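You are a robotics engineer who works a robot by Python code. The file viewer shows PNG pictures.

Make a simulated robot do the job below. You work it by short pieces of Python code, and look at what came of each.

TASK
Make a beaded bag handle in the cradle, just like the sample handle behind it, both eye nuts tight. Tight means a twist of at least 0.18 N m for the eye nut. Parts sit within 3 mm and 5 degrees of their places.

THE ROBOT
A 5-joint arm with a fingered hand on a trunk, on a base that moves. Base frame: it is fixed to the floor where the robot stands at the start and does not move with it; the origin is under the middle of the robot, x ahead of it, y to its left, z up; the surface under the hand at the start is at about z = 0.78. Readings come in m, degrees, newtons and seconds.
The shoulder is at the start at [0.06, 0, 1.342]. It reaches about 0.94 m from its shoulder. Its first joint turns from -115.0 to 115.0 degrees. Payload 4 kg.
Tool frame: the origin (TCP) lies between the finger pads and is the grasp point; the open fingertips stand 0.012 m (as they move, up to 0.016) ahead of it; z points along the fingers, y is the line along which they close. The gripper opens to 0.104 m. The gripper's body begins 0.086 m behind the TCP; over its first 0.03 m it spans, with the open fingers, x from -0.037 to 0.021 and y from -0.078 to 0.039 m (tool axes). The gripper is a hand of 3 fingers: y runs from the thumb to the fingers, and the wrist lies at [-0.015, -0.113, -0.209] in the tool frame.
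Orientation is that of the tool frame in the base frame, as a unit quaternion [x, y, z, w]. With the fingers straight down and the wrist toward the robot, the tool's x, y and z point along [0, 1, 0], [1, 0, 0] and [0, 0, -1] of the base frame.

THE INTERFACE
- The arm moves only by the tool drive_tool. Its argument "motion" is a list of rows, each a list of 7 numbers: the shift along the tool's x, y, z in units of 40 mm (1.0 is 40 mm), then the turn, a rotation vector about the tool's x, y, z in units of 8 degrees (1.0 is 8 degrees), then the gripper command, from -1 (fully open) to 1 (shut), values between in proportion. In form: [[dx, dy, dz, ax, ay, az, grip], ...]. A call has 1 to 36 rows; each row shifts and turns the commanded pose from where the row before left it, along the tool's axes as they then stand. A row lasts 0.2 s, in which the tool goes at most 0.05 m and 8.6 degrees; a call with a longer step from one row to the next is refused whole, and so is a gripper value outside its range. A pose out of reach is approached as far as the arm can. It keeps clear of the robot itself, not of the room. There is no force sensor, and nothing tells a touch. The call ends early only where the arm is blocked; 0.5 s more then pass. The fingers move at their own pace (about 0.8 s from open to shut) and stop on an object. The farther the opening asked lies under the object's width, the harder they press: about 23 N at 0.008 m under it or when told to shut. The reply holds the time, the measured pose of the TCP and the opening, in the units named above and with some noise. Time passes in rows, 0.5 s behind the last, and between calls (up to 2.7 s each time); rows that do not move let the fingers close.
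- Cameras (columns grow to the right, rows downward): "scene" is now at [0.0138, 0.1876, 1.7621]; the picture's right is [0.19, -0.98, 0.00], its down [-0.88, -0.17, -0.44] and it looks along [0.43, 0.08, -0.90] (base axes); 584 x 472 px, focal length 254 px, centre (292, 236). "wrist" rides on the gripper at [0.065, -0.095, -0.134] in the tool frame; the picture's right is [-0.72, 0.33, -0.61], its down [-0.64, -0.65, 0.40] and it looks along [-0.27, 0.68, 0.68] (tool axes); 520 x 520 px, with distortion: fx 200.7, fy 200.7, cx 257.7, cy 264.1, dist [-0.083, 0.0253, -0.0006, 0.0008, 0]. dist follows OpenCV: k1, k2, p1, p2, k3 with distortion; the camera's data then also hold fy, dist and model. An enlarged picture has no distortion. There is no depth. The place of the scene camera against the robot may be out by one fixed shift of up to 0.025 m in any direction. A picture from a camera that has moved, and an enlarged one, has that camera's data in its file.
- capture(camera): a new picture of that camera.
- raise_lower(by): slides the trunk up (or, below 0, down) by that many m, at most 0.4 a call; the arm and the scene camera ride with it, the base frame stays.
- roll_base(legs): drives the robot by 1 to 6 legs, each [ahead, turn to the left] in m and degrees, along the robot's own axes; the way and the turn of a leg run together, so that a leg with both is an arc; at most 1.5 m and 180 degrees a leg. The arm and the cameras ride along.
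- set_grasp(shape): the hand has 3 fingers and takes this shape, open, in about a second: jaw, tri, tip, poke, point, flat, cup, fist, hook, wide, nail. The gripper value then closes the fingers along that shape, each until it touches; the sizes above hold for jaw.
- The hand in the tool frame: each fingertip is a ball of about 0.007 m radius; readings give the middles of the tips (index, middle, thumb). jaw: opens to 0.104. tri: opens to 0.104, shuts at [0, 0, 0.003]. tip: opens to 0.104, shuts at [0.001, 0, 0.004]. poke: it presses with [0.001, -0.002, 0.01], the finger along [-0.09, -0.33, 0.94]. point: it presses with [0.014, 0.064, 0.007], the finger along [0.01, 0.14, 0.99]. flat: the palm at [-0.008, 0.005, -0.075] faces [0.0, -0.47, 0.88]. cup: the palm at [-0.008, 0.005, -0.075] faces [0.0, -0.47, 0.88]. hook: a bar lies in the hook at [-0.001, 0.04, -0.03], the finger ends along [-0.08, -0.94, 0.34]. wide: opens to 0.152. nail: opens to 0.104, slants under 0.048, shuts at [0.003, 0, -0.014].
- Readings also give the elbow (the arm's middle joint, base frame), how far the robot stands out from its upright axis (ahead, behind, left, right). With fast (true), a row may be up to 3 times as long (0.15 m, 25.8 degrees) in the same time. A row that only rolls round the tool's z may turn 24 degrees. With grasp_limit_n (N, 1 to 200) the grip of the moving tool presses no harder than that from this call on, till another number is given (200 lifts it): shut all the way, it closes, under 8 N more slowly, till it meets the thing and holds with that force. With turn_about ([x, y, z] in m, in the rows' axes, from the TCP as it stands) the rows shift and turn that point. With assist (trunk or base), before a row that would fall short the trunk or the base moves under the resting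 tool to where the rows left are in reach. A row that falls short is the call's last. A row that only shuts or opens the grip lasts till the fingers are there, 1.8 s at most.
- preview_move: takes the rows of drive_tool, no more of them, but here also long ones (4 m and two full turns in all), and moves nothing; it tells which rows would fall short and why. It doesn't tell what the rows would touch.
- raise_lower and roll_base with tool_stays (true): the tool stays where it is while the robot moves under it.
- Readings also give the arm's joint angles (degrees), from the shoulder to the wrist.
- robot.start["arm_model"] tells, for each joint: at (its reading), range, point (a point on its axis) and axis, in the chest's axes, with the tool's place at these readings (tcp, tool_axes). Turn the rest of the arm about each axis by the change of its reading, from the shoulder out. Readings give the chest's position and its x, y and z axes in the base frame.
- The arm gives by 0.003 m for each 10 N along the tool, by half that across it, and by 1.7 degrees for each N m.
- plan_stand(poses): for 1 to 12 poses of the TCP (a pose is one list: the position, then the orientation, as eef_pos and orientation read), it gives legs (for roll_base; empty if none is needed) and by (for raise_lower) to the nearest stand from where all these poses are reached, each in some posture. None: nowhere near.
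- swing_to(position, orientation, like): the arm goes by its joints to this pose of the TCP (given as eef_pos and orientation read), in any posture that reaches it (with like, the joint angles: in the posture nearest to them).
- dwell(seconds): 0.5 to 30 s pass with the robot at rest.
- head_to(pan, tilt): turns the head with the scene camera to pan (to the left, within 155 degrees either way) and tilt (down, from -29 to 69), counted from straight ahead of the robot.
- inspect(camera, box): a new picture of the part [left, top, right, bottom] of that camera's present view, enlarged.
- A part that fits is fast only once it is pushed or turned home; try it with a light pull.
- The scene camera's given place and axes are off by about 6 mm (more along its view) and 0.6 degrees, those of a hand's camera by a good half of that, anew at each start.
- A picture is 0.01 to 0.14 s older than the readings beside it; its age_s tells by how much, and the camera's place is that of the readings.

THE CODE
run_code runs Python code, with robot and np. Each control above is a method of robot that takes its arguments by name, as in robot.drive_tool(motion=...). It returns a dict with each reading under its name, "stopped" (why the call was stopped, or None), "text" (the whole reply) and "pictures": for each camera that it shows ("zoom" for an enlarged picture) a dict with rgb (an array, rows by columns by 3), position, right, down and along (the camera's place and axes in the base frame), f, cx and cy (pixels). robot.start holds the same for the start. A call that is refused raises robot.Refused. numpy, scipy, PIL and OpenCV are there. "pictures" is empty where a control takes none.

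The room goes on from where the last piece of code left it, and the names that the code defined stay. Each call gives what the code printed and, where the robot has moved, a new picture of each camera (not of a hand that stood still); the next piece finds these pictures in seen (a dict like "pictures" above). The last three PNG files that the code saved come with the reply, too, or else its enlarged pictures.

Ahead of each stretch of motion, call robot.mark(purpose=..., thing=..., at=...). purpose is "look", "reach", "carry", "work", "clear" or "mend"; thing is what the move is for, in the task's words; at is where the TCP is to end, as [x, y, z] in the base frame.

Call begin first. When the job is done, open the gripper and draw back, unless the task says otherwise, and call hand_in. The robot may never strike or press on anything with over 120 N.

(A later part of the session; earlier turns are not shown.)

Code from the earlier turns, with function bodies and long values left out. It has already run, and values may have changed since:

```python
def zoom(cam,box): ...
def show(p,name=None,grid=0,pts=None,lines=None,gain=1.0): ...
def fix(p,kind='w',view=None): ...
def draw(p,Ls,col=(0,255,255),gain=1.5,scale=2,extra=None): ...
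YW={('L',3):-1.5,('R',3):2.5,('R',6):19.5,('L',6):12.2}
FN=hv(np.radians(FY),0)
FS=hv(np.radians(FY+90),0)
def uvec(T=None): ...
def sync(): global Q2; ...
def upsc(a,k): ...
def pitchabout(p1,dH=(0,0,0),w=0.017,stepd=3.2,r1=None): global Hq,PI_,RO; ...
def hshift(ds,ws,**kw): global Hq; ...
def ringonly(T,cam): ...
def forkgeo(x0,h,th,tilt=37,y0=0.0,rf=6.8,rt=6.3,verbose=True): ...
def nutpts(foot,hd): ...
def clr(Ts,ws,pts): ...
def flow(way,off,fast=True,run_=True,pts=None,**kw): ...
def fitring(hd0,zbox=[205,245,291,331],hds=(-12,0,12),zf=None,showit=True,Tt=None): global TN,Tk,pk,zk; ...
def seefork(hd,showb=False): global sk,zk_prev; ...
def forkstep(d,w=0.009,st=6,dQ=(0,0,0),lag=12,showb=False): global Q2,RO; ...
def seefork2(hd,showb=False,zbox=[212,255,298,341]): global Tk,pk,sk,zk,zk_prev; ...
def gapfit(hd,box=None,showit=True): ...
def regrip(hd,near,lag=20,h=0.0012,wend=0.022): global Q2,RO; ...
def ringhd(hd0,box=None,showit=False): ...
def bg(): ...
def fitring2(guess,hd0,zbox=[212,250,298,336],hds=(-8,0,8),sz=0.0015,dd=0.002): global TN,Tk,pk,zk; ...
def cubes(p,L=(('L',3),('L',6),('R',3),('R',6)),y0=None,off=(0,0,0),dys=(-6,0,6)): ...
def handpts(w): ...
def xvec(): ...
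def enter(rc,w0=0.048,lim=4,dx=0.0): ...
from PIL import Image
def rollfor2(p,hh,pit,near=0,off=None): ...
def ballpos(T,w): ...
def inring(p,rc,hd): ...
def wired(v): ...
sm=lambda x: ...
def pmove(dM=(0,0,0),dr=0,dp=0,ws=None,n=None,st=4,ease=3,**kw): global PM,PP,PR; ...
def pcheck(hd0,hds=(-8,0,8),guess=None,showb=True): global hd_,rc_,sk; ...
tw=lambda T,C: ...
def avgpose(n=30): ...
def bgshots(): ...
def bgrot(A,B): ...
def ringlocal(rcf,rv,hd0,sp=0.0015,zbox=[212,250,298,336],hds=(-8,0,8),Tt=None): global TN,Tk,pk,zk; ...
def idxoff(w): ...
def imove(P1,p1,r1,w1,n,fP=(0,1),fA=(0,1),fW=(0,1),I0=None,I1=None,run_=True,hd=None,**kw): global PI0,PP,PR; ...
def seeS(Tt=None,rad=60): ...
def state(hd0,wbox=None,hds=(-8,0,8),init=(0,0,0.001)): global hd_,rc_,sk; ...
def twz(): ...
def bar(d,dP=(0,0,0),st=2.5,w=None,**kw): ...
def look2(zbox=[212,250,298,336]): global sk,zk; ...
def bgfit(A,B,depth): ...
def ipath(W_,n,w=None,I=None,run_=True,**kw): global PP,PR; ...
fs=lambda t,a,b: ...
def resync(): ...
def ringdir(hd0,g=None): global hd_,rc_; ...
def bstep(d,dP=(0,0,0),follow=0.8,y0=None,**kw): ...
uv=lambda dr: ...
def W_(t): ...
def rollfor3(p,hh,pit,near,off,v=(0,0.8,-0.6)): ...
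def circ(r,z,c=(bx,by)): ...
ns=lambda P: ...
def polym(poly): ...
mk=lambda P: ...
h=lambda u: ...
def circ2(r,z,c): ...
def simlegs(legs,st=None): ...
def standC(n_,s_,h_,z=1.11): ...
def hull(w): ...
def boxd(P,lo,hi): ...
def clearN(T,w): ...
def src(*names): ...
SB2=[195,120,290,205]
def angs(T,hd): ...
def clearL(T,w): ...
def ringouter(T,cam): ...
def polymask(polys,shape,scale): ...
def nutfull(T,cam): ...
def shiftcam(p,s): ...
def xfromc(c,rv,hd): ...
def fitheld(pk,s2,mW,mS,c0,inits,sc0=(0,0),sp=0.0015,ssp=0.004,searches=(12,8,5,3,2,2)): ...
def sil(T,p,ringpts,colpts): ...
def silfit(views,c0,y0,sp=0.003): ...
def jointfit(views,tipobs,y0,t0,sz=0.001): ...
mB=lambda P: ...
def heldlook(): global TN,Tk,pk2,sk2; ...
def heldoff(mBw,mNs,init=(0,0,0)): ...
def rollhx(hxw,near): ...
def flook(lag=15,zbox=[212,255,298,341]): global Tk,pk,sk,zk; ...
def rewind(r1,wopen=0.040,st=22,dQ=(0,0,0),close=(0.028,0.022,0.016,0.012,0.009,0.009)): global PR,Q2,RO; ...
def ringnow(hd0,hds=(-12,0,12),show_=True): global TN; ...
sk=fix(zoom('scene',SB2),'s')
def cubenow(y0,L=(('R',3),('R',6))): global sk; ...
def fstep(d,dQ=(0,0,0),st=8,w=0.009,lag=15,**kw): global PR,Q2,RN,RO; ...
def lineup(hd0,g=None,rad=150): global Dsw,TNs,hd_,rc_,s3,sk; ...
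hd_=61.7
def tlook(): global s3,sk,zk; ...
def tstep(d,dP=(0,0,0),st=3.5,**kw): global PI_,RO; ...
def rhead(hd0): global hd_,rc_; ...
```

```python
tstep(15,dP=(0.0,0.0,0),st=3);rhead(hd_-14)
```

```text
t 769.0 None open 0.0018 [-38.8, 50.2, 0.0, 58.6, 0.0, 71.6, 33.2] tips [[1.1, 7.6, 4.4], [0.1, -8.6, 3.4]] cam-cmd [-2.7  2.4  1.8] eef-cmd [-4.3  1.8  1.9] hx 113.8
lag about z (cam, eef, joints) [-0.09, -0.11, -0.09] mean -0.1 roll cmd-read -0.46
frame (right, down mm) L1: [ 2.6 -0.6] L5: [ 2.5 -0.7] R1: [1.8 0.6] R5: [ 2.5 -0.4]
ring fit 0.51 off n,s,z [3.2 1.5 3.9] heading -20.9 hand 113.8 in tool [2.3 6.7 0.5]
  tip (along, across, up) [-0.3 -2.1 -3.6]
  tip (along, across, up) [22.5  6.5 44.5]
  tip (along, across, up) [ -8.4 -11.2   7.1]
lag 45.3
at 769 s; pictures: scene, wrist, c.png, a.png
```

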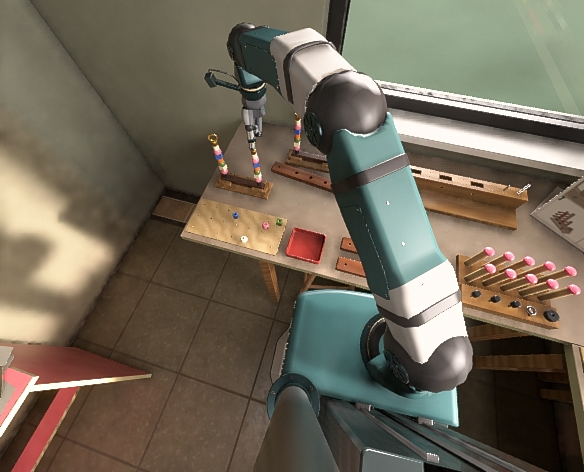

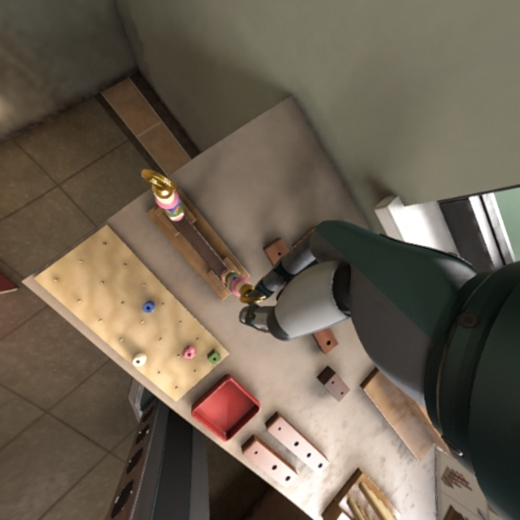

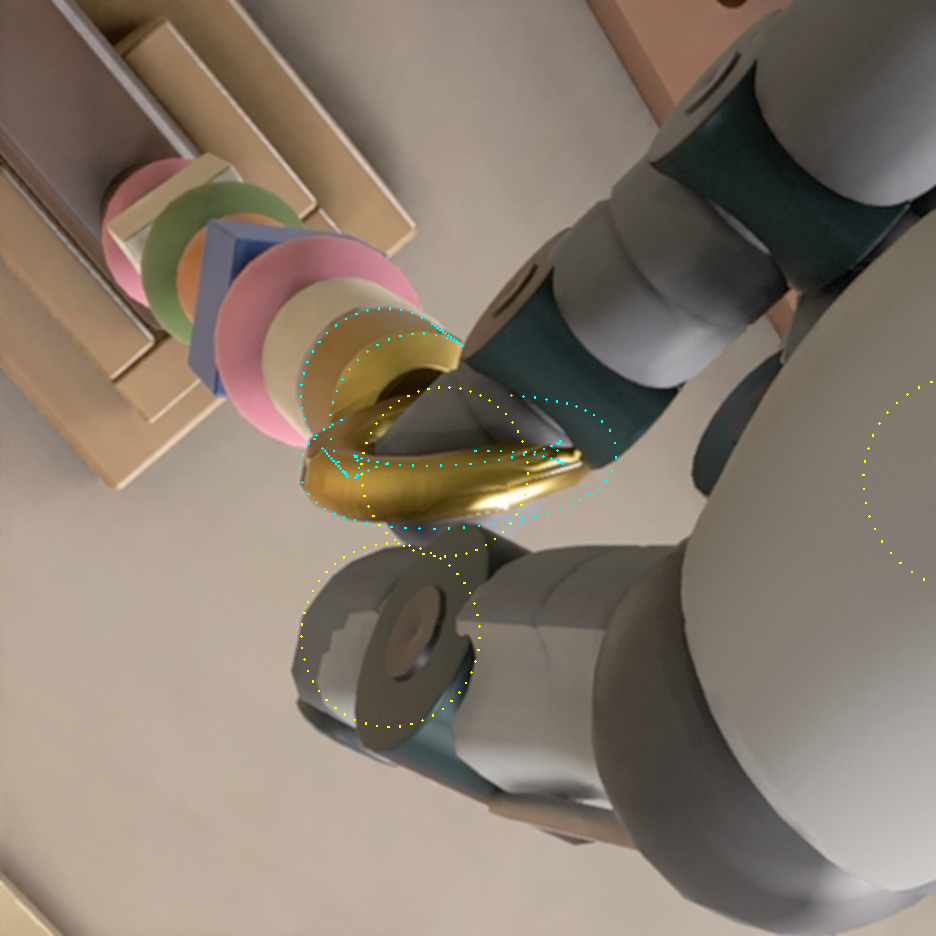

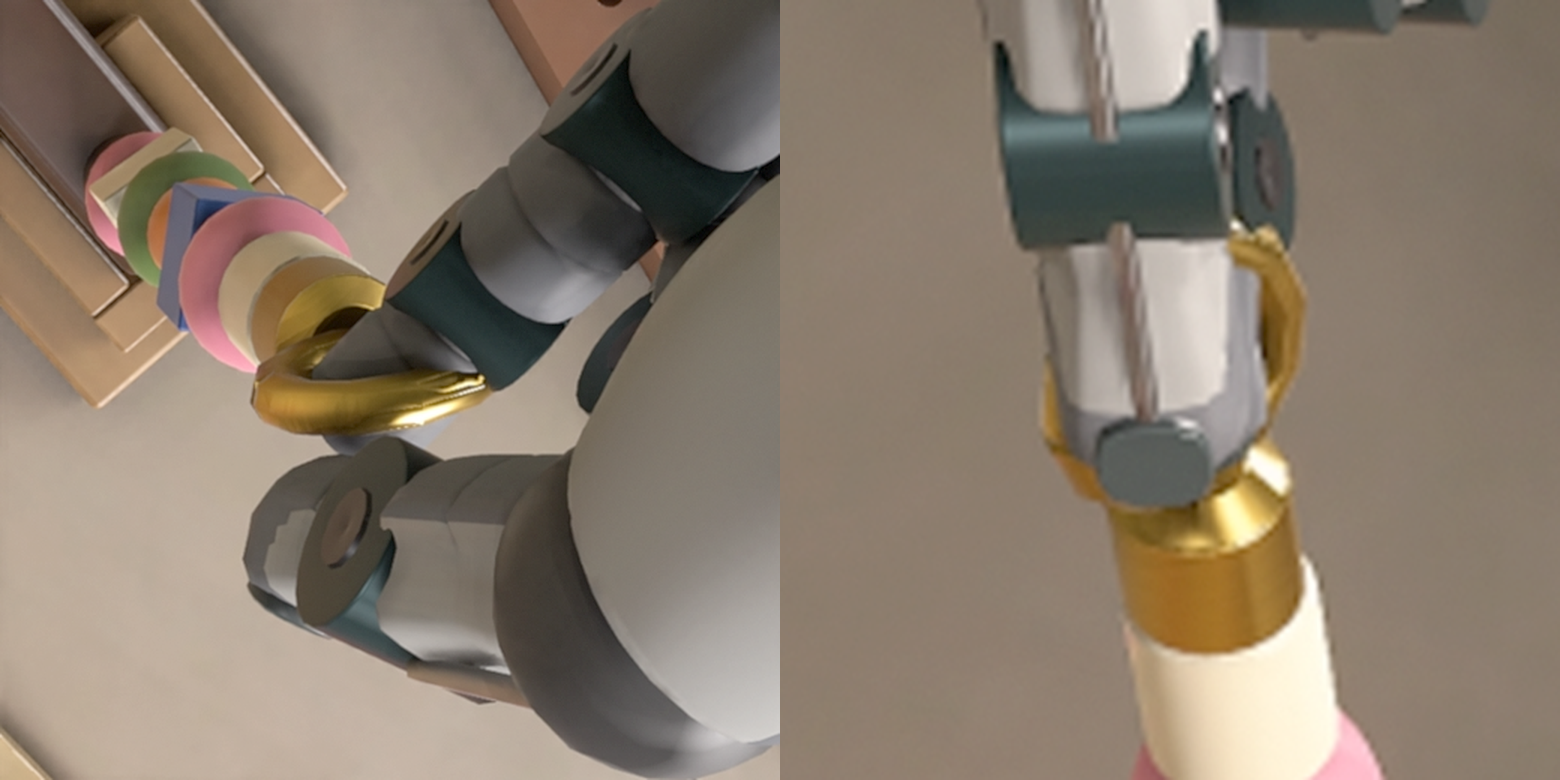

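```python
tstep(8,dP=np.r_[FN[:2]*0.0006,-0.0019],st=2);rhead(-19)
```

```text
t 770.6 None open 0.0026 [-38.5, 49.3, 0.0, 60.5, 0.0, 70.4, 40.8] tips [[1.0, 5.8, 4.0], [0.1, -8.6, 3.4]] cam-cmd [-0.8  1.2  1.9] eef-cmd [-2.7  1.7  2.5] hx 105.5
lag about z (cam, eef, joints) [0.17, 0.12, 0.27] mean 0.19 roll cmd-read -0.06
frame (right, down mm) L1: [ 2.7 -0.5] L5: [ 2.6 -0.8] R1: [1.8 0.7] R5: [ 2.6 -0.5]
ring fit 0.56 off n,s,z [ 4.6 -0.3  0.1] heading -19.5 hand 105.5 in tool [1.9 7.5 2.4]
  tip (along, across, up) [-1.4 -2.1 -0.3]
  tip (along, across, up) [23.   2.7 46.7]
  tip (along, across, up) [-10.1  -9.2   8.9]
lag 55.0
at 771 s; pictures: scene, wrist, c.png, a.png
```

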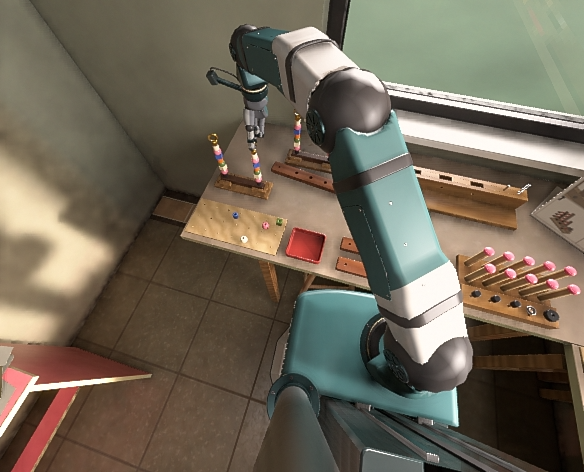

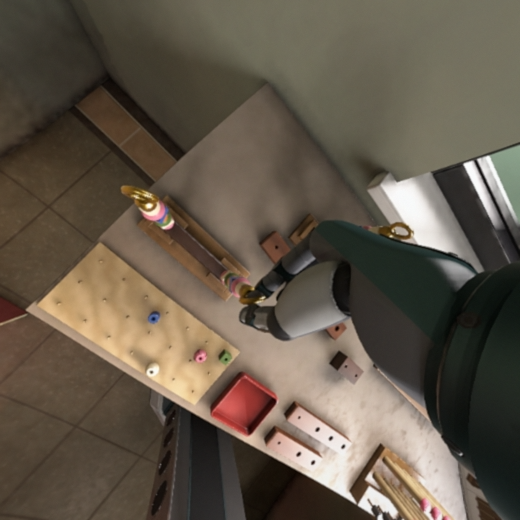

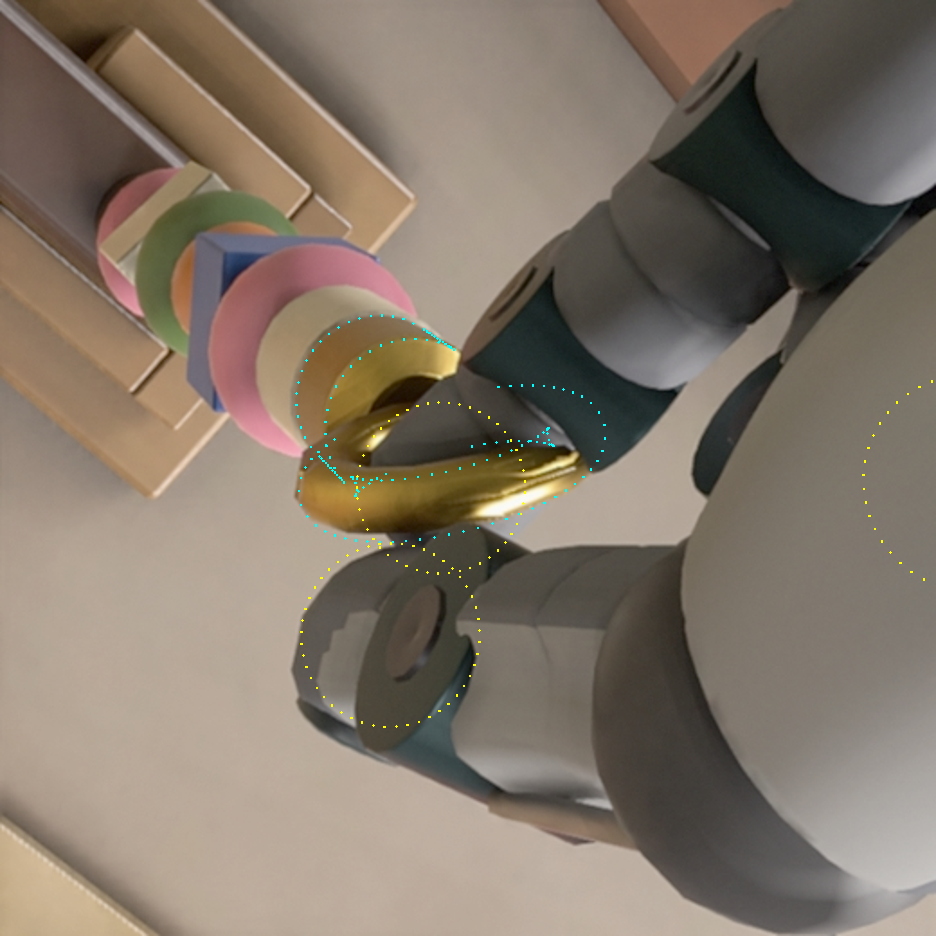

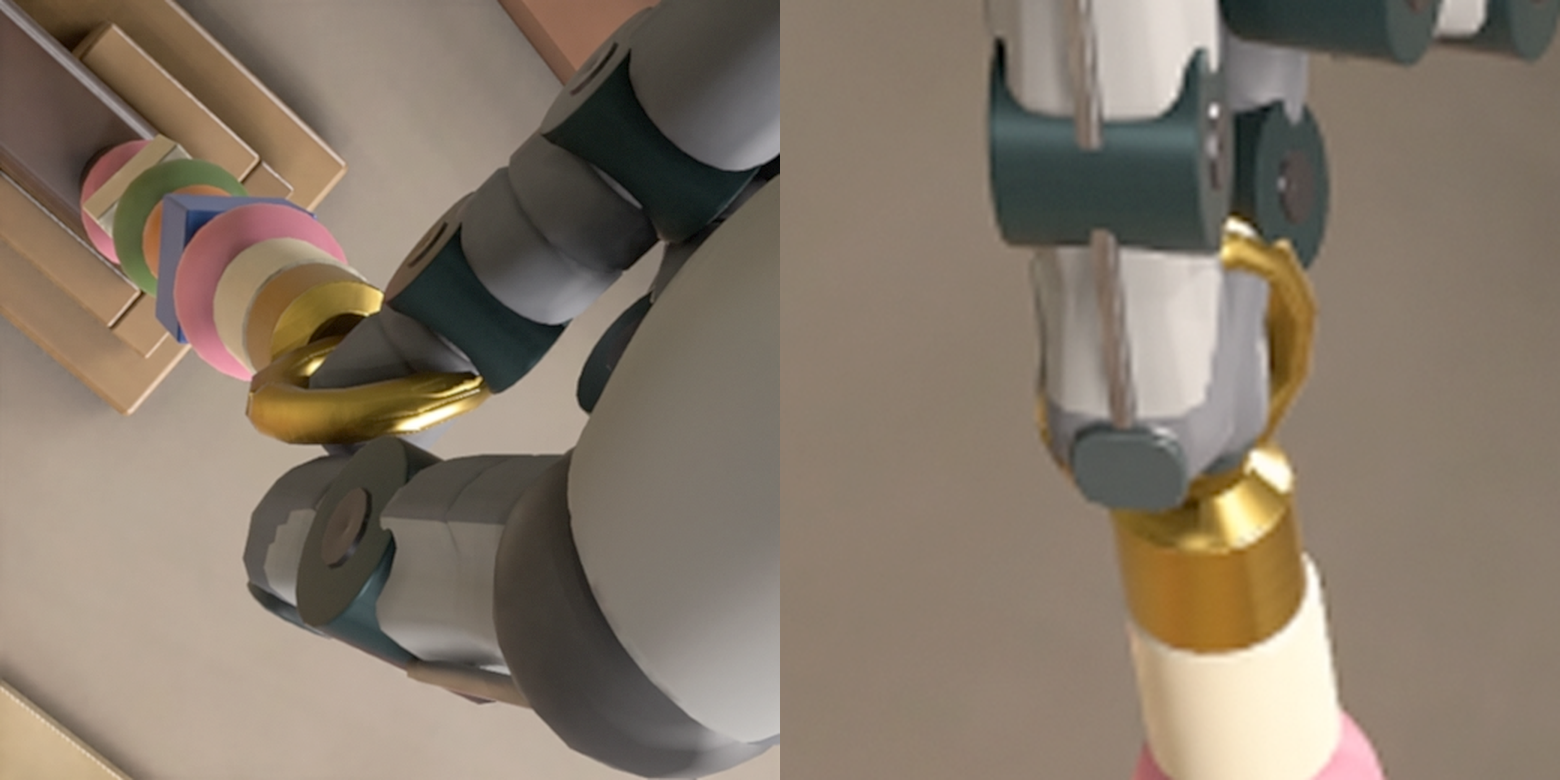

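```python
tstep(7,dP=np.r_[FN[:2]*(-0.0005),0.0003],st=1.8);rhead(-22)
```

```text
t 772.2 None open 0.003 [-38.4, 48.6, 0.0, 61.7, 0.0, 70.2, 47.7] tips [[1.0, 7.4, 4.1], [0.1, -8.6, 3.4]] cam-cmd [-1.8  2.2  2.6] eef-cmd [-3.8  1.5  3.3] hx 98.4
lag about z (cam, eef, joints) [0.31, 0.44, 0.38] mean 0.38 roll cmd-read 0.04
frame (right, down mm) L1: [ 2.8 -0.7] L5: [ 2.7 -1. ] R1: [1.9 0.5] R5: [ 2.7 -0.6]
ring fit 0.54 off n,s,z [4.1 0.8 3.3] heading -25.0 hand 98.4 in tool [2.4 6.4 0.3]
  tip (along, across, up) [-0.4 -2.1 -3.7]
  tip (along, across, up) [23.4  2.1 44.1]
  tip (along, across, up) [-10.2  -9.5   6.7]
lag 56.5
at 772 s; pictures: scene, wrist, c.png, a.png
```

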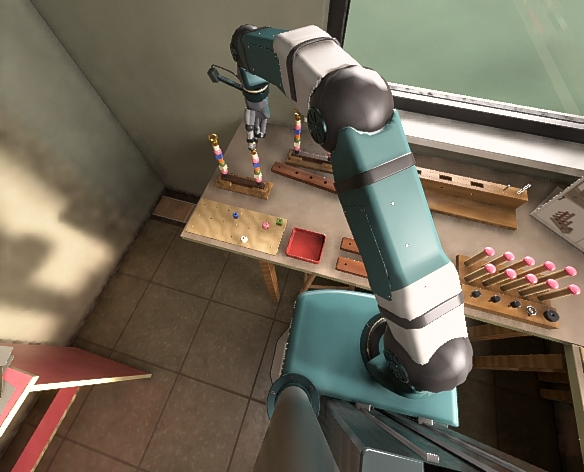

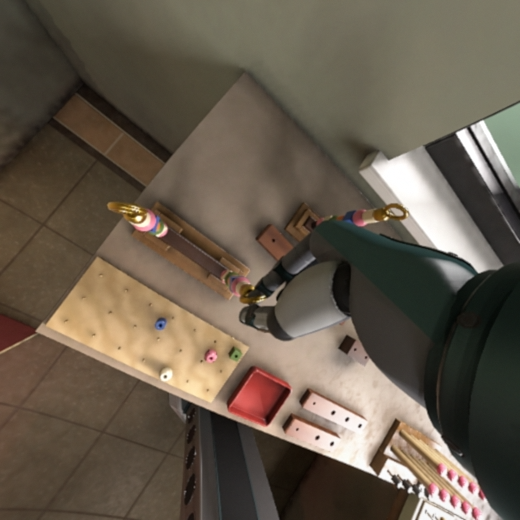

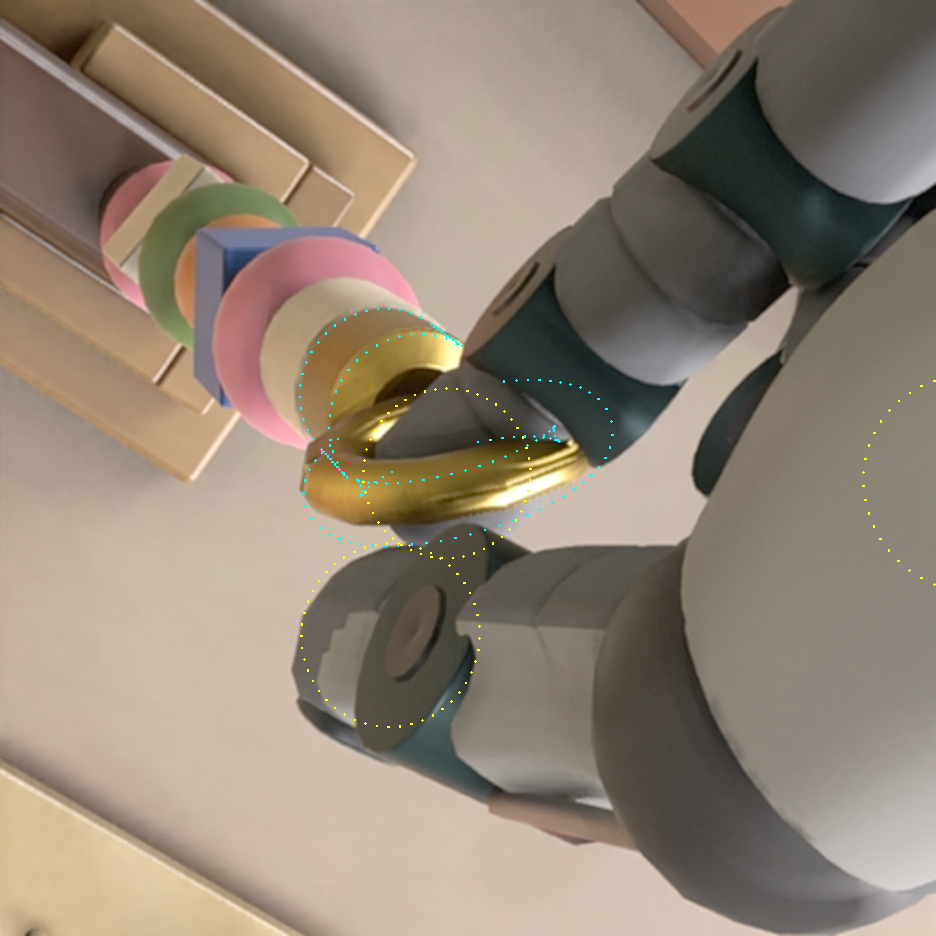

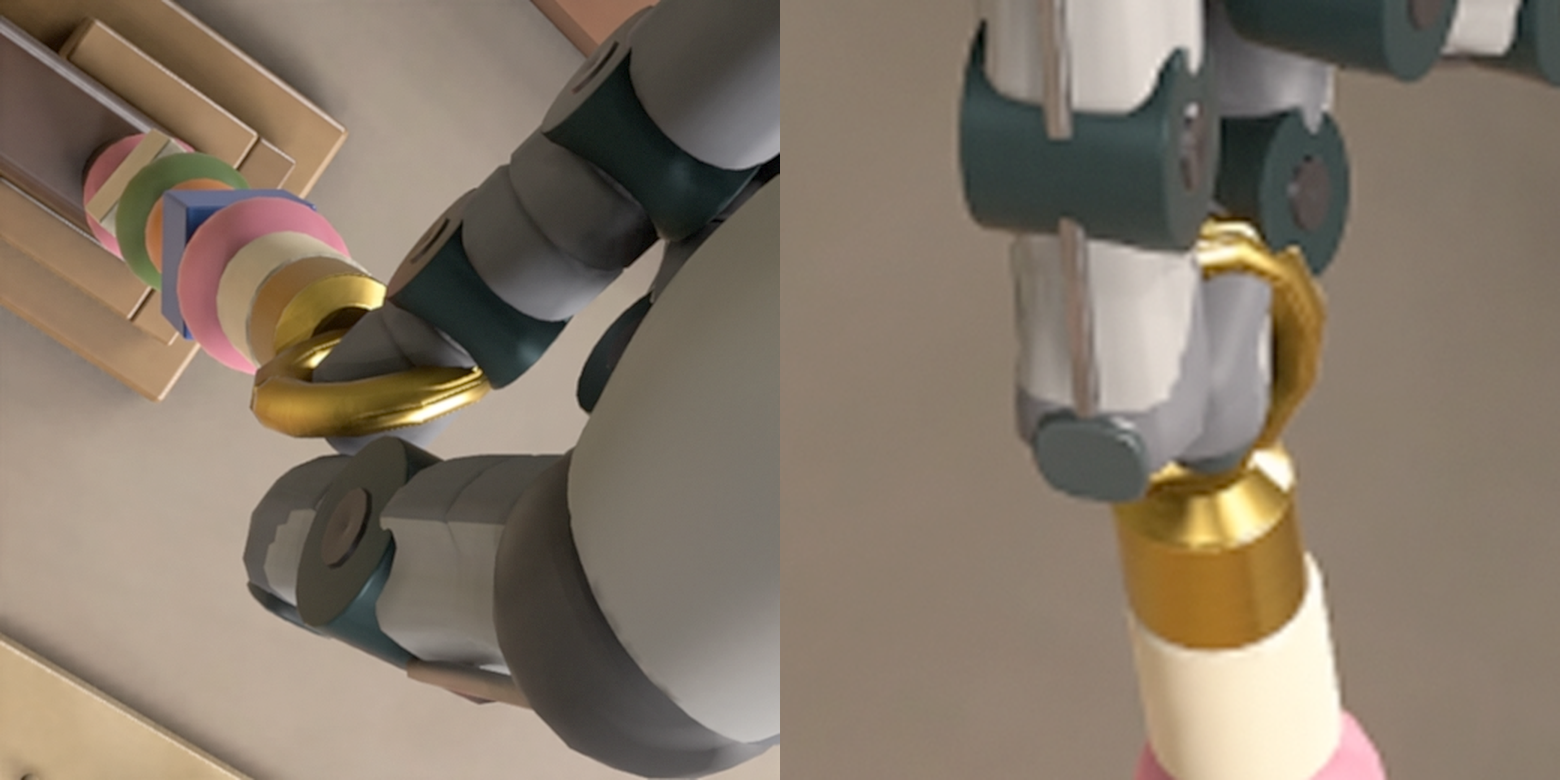

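```python
tstep(6,dP=(0,0,0.0006),st=1.6);rhead(-35);show(draw(sk,[],scale=1.7,gain=1.4),'b')
```

```text
t 773.3 None open 0.0038 [-38.4, 47.4, 0.0, 63.6, 0.0, 69.3, 53.7] tips [[1.2, 9.0, 4.2], [0.1, -8.6, 3.4]] cam-cmd [-2.5  2.6  3.3] eef-cmd [-4.4  1.9  3.5] hx 92.3
lag about z (cam, eef, joints) [0.47, 0.4, 0.46] mean 0.44 roll cmd-read 0.04
frame (right, down mm) L1: [ 2.9 -1.2] L5: [ 3.3 -1.7] R1: [2.3 0.4] R5: [ 3.6 -0.2]
ring fit 0.41 off n,s,z [ 2.  -1.4  2.2] heading -27.0 hand 92.3 in tool [-0.1  6.7  2.8]
  tip (along, across, up) [ 0.2  1.6 -2.5]
  tip (along, across, up) [22.9  2.4 46.5]
  tip (along, across, up) [-11.2  -6.    8.6]
lag 60.7
at 773 s; pictures: scene, wrist, c.png, a.png, b.png
```

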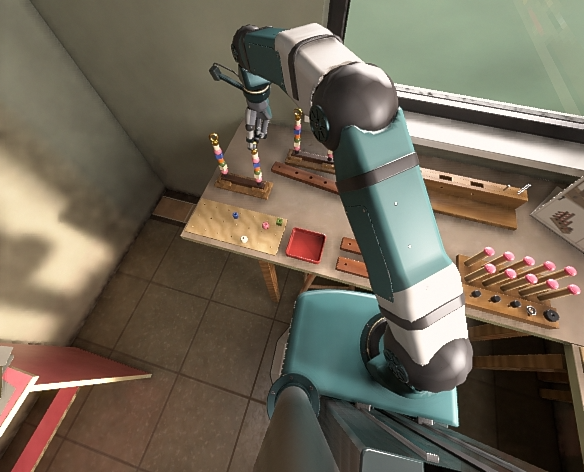

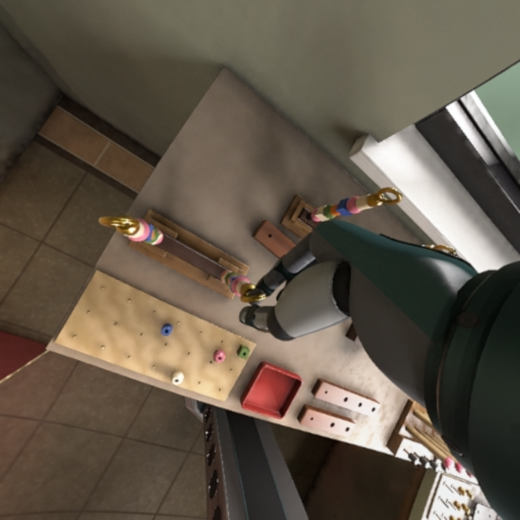

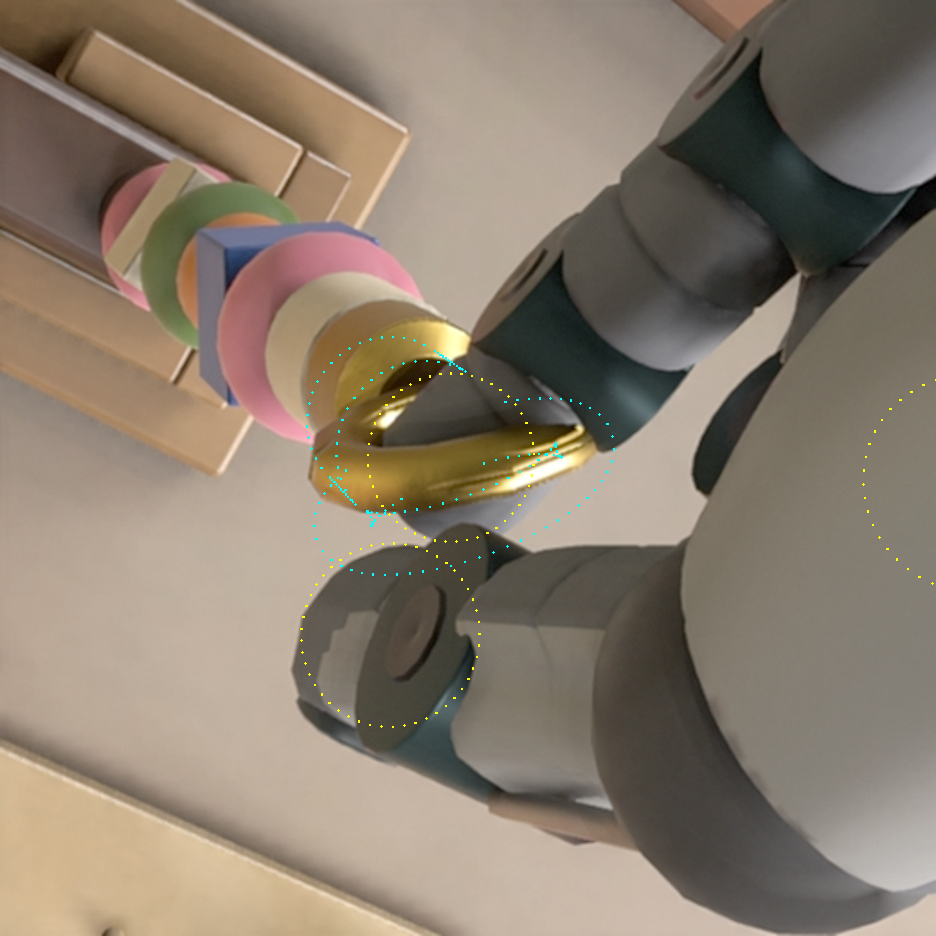

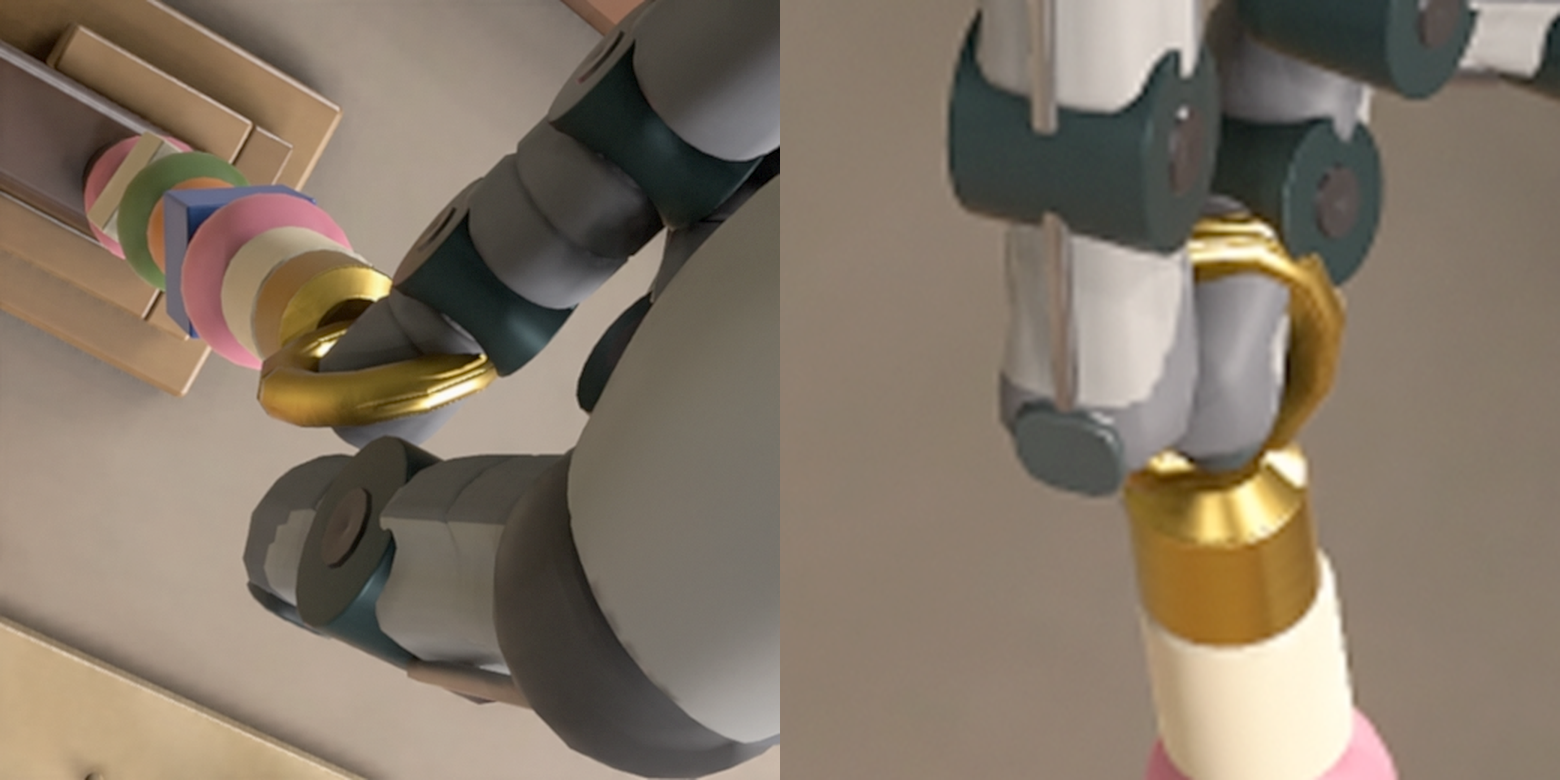

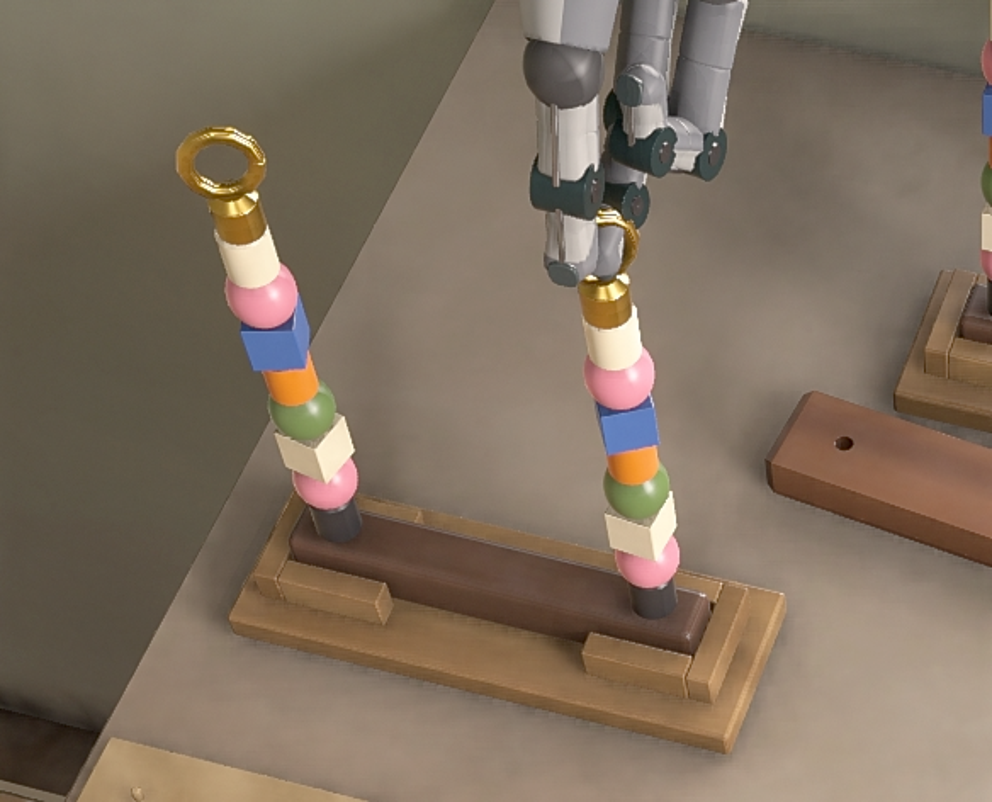

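```python
tstep(5,dP=(0,0,0.0003),st=1.5);A_=bgshots();show(draw(sk,[],scale=1.7,gain=1.4),'b')
s4=shiftcam(fix(zoom('scene',[233,128,273,164]),'s'),[0.0037,0.0012])
ims=[np.array(Image.fromarray(p['rgb']).resize((260,260))) for p in A_['p']];show(np.hstack(ims),'c')
```

```text
t 774.6 None open 0.0038 [-38.3, 46.8, 0.0, 64.7, 0.0, 69.0, 58.7] tips [[1.2, 9.0, 4.2], [0.1, -8.6, 3.4]] cam-cmd [-2.6  1.1  2.6] eef-cmd [-4.6  1.5  3.1] hx 87.3
lag about z (cam, eef, joints) [0.31, 0.36, 0.4] mean 0.36 roll cmd-read 0.04
frame (right, down mm) L1: [ 2.9 -1.4] L5: [ 3.4 -1.8] R1: [2.3 0.5] R5: [ 4.  -0.6]
at 775 s; pictures: scene, wrist, a.png, b.png, c.png
```

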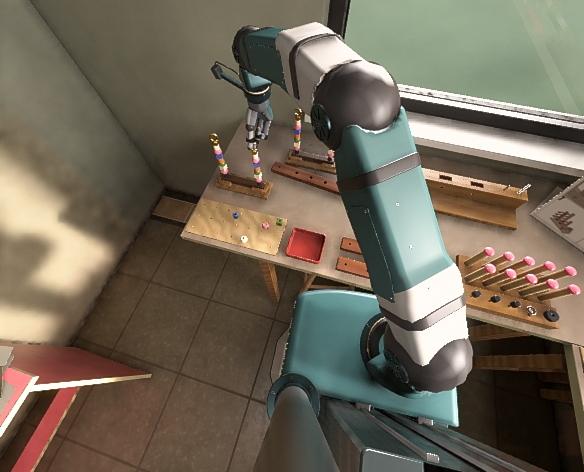

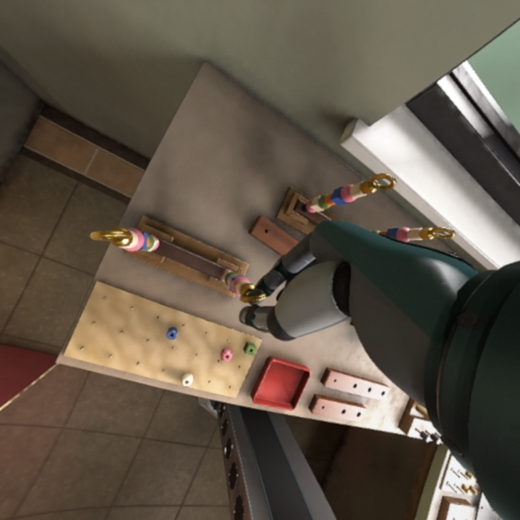

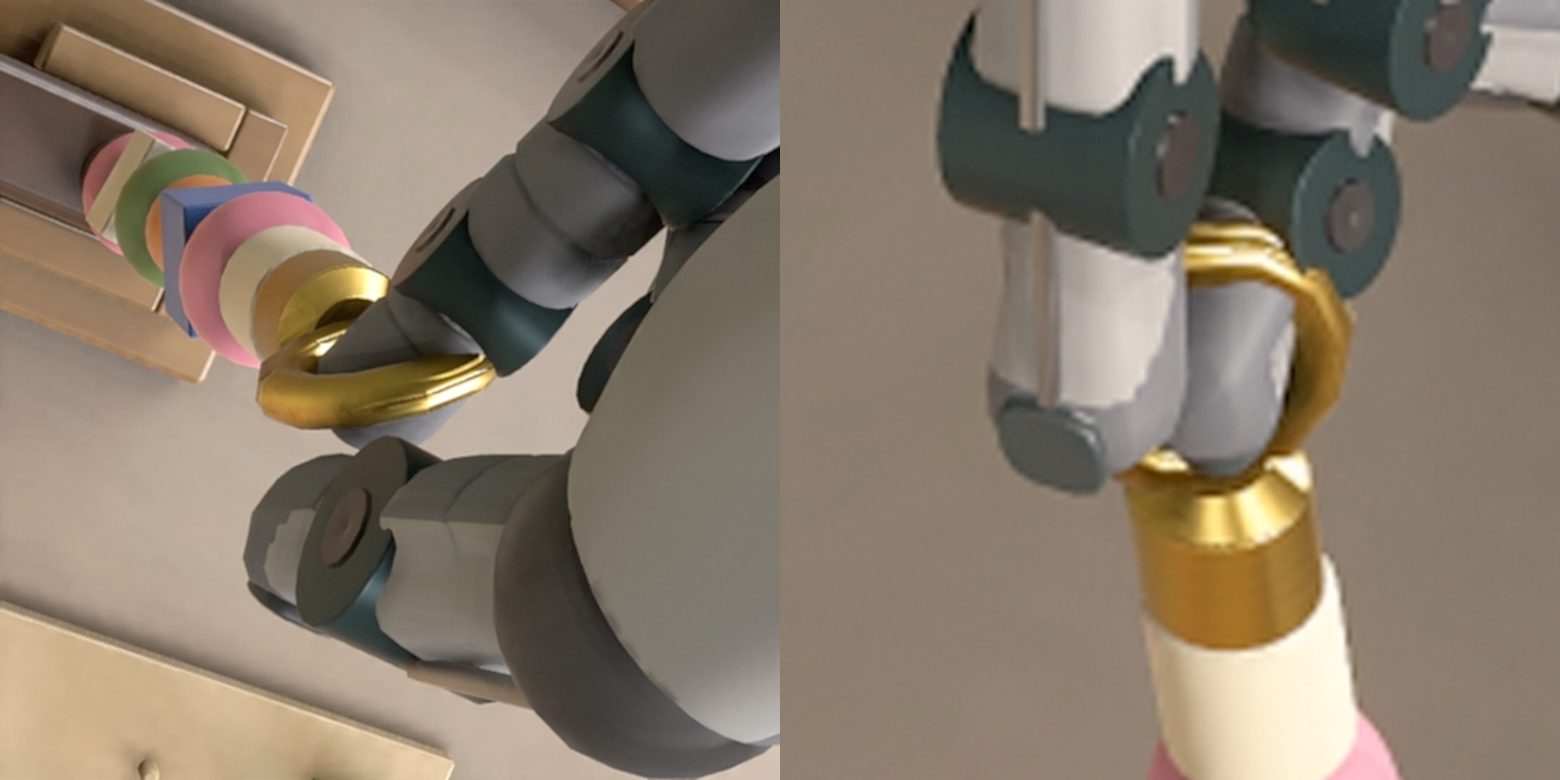

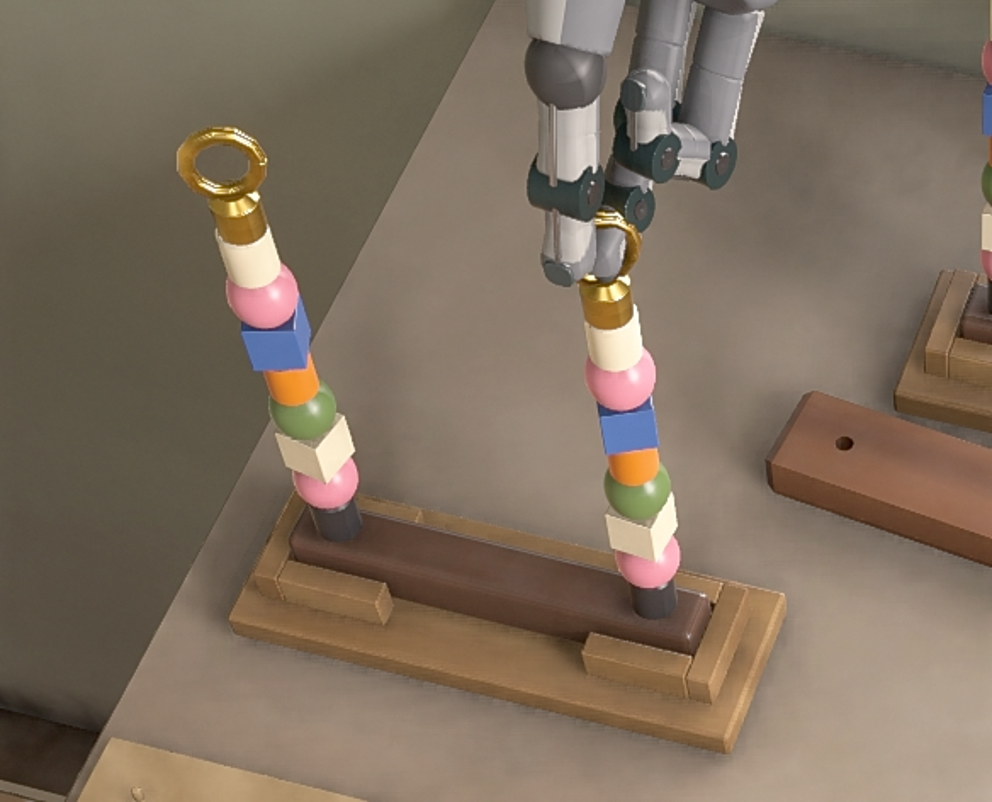

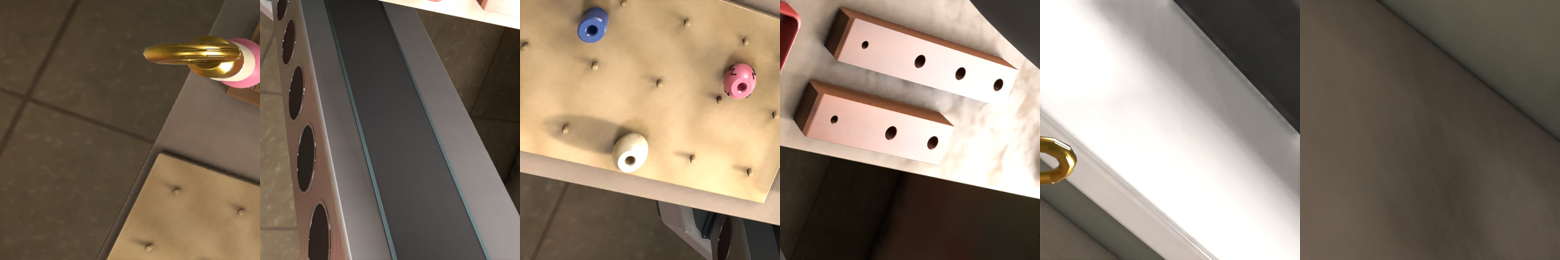

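```python
tstep(8,dP=np.r_[(FS*0.0010-FN*0.0005)[:2],-0.0003],st=1.8);A_=bgshots();show(draw(sk,[],scale=1.7,gain=1.4),'b')
```

```text
t 775.9 None open 0.003 [-38.4, 46.0, 0.0, 66.2, 0.0, 68.2, 66.6] tips [[1.0, 7.9, 4.0], [0.1, -8.6, 3.4]] cam-cmd [-3.4  2.1  3.5] eef-cmd [-3.6  0.6  2.9] hx 79.4
lag about z (cam, eef, joints) [0.42, 0.52, 0.51] mean 0.48 roll cmd-read 0.14
frame (right, down mm) L1: [ 2.8 -0.7] L5: [ 2.7 -0.8] R1: [1.9 0.7] R5: [ 3.  -0.1]
at 776 s; pictures: scene, wrist, a.png, b.png
```

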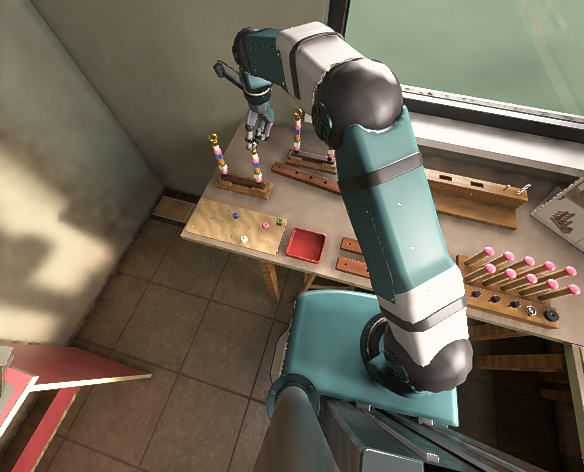

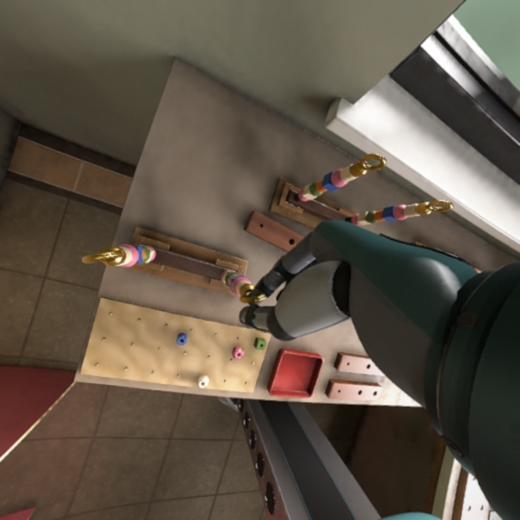

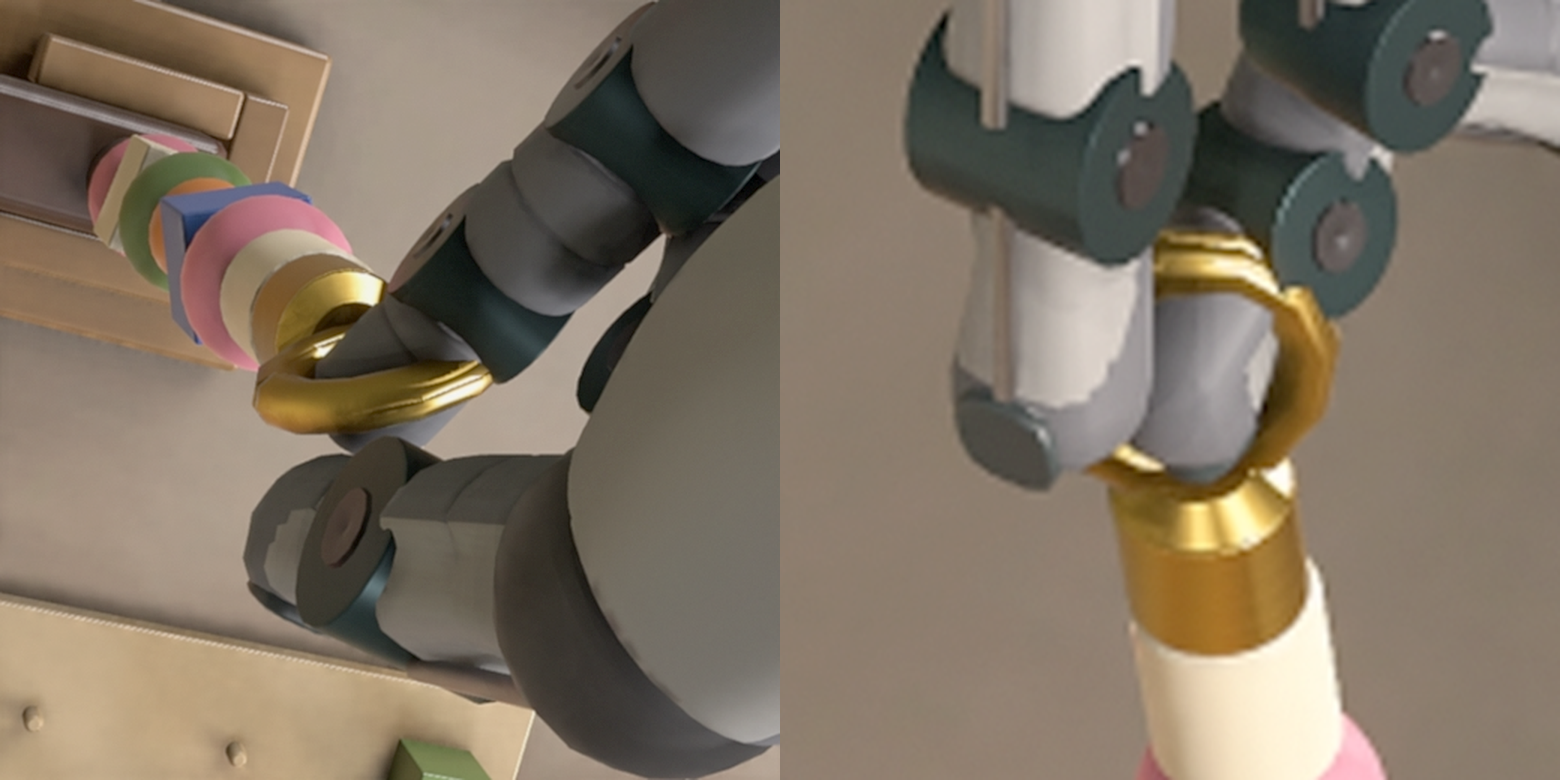

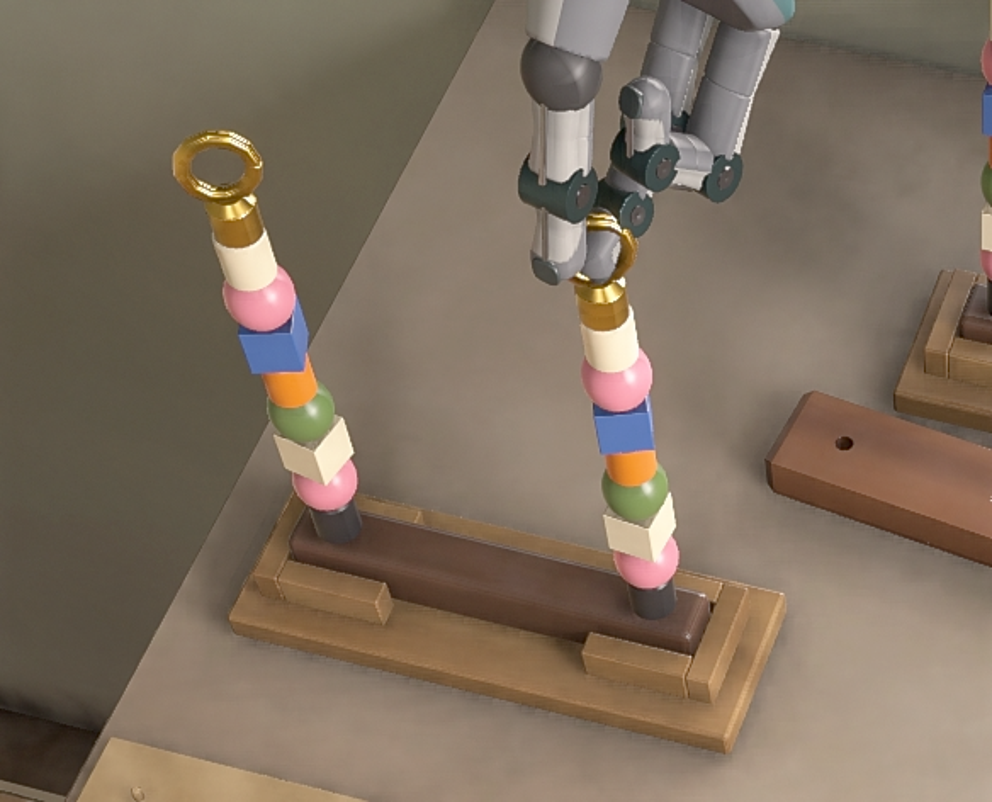

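```python
sk=fix(zoom('scene',SB2),'s');sks=shiftcam(sk,[0.0027,-0.0002]);print(cubes(sks,y0=[0,31,3,-52],dys=(-10,-5,0,5,10)))
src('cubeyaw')
# the sample's cubes from the same view, as a check of the method
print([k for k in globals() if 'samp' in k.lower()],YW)
sS=fix(zoom('scene',[272,100,362,180]),'s');show(draw(sS,[],scale=1.7,gain=1.4),'a')
```

```text
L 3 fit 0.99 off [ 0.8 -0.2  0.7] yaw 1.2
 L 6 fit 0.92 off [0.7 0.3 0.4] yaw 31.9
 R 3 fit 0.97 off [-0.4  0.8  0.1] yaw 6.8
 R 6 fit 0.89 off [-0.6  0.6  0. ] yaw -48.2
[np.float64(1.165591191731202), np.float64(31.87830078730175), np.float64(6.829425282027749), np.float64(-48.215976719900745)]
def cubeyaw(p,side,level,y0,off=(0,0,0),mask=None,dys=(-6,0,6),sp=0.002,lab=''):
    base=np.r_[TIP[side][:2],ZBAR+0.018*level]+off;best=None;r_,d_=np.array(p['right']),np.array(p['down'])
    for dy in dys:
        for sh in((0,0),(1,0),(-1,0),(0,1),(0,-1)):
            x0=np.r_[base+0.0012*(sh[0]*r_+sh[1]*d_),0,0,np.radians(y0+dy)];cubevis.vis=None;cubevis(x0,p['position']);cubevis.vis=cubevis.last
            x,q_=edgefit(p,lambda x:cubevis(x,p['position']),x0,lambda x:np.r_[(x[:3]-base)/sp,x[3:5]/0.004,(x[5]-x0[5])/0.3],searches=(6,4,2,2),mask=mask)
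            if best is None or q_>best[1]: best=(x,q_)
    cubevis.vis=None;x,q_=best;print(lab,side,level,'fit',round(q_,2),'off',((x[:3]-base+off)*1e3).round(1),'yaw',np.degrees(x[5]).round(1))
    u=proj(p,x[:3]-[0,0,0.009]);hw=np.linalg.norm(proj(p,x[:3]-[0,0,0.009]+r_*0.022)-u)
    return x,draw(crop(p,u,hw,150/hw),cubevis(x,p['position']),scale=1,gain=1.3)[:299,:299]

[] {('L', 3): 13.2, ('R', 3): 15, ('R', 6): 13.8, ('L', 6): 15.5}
at 776 s; pictures: a.png
```

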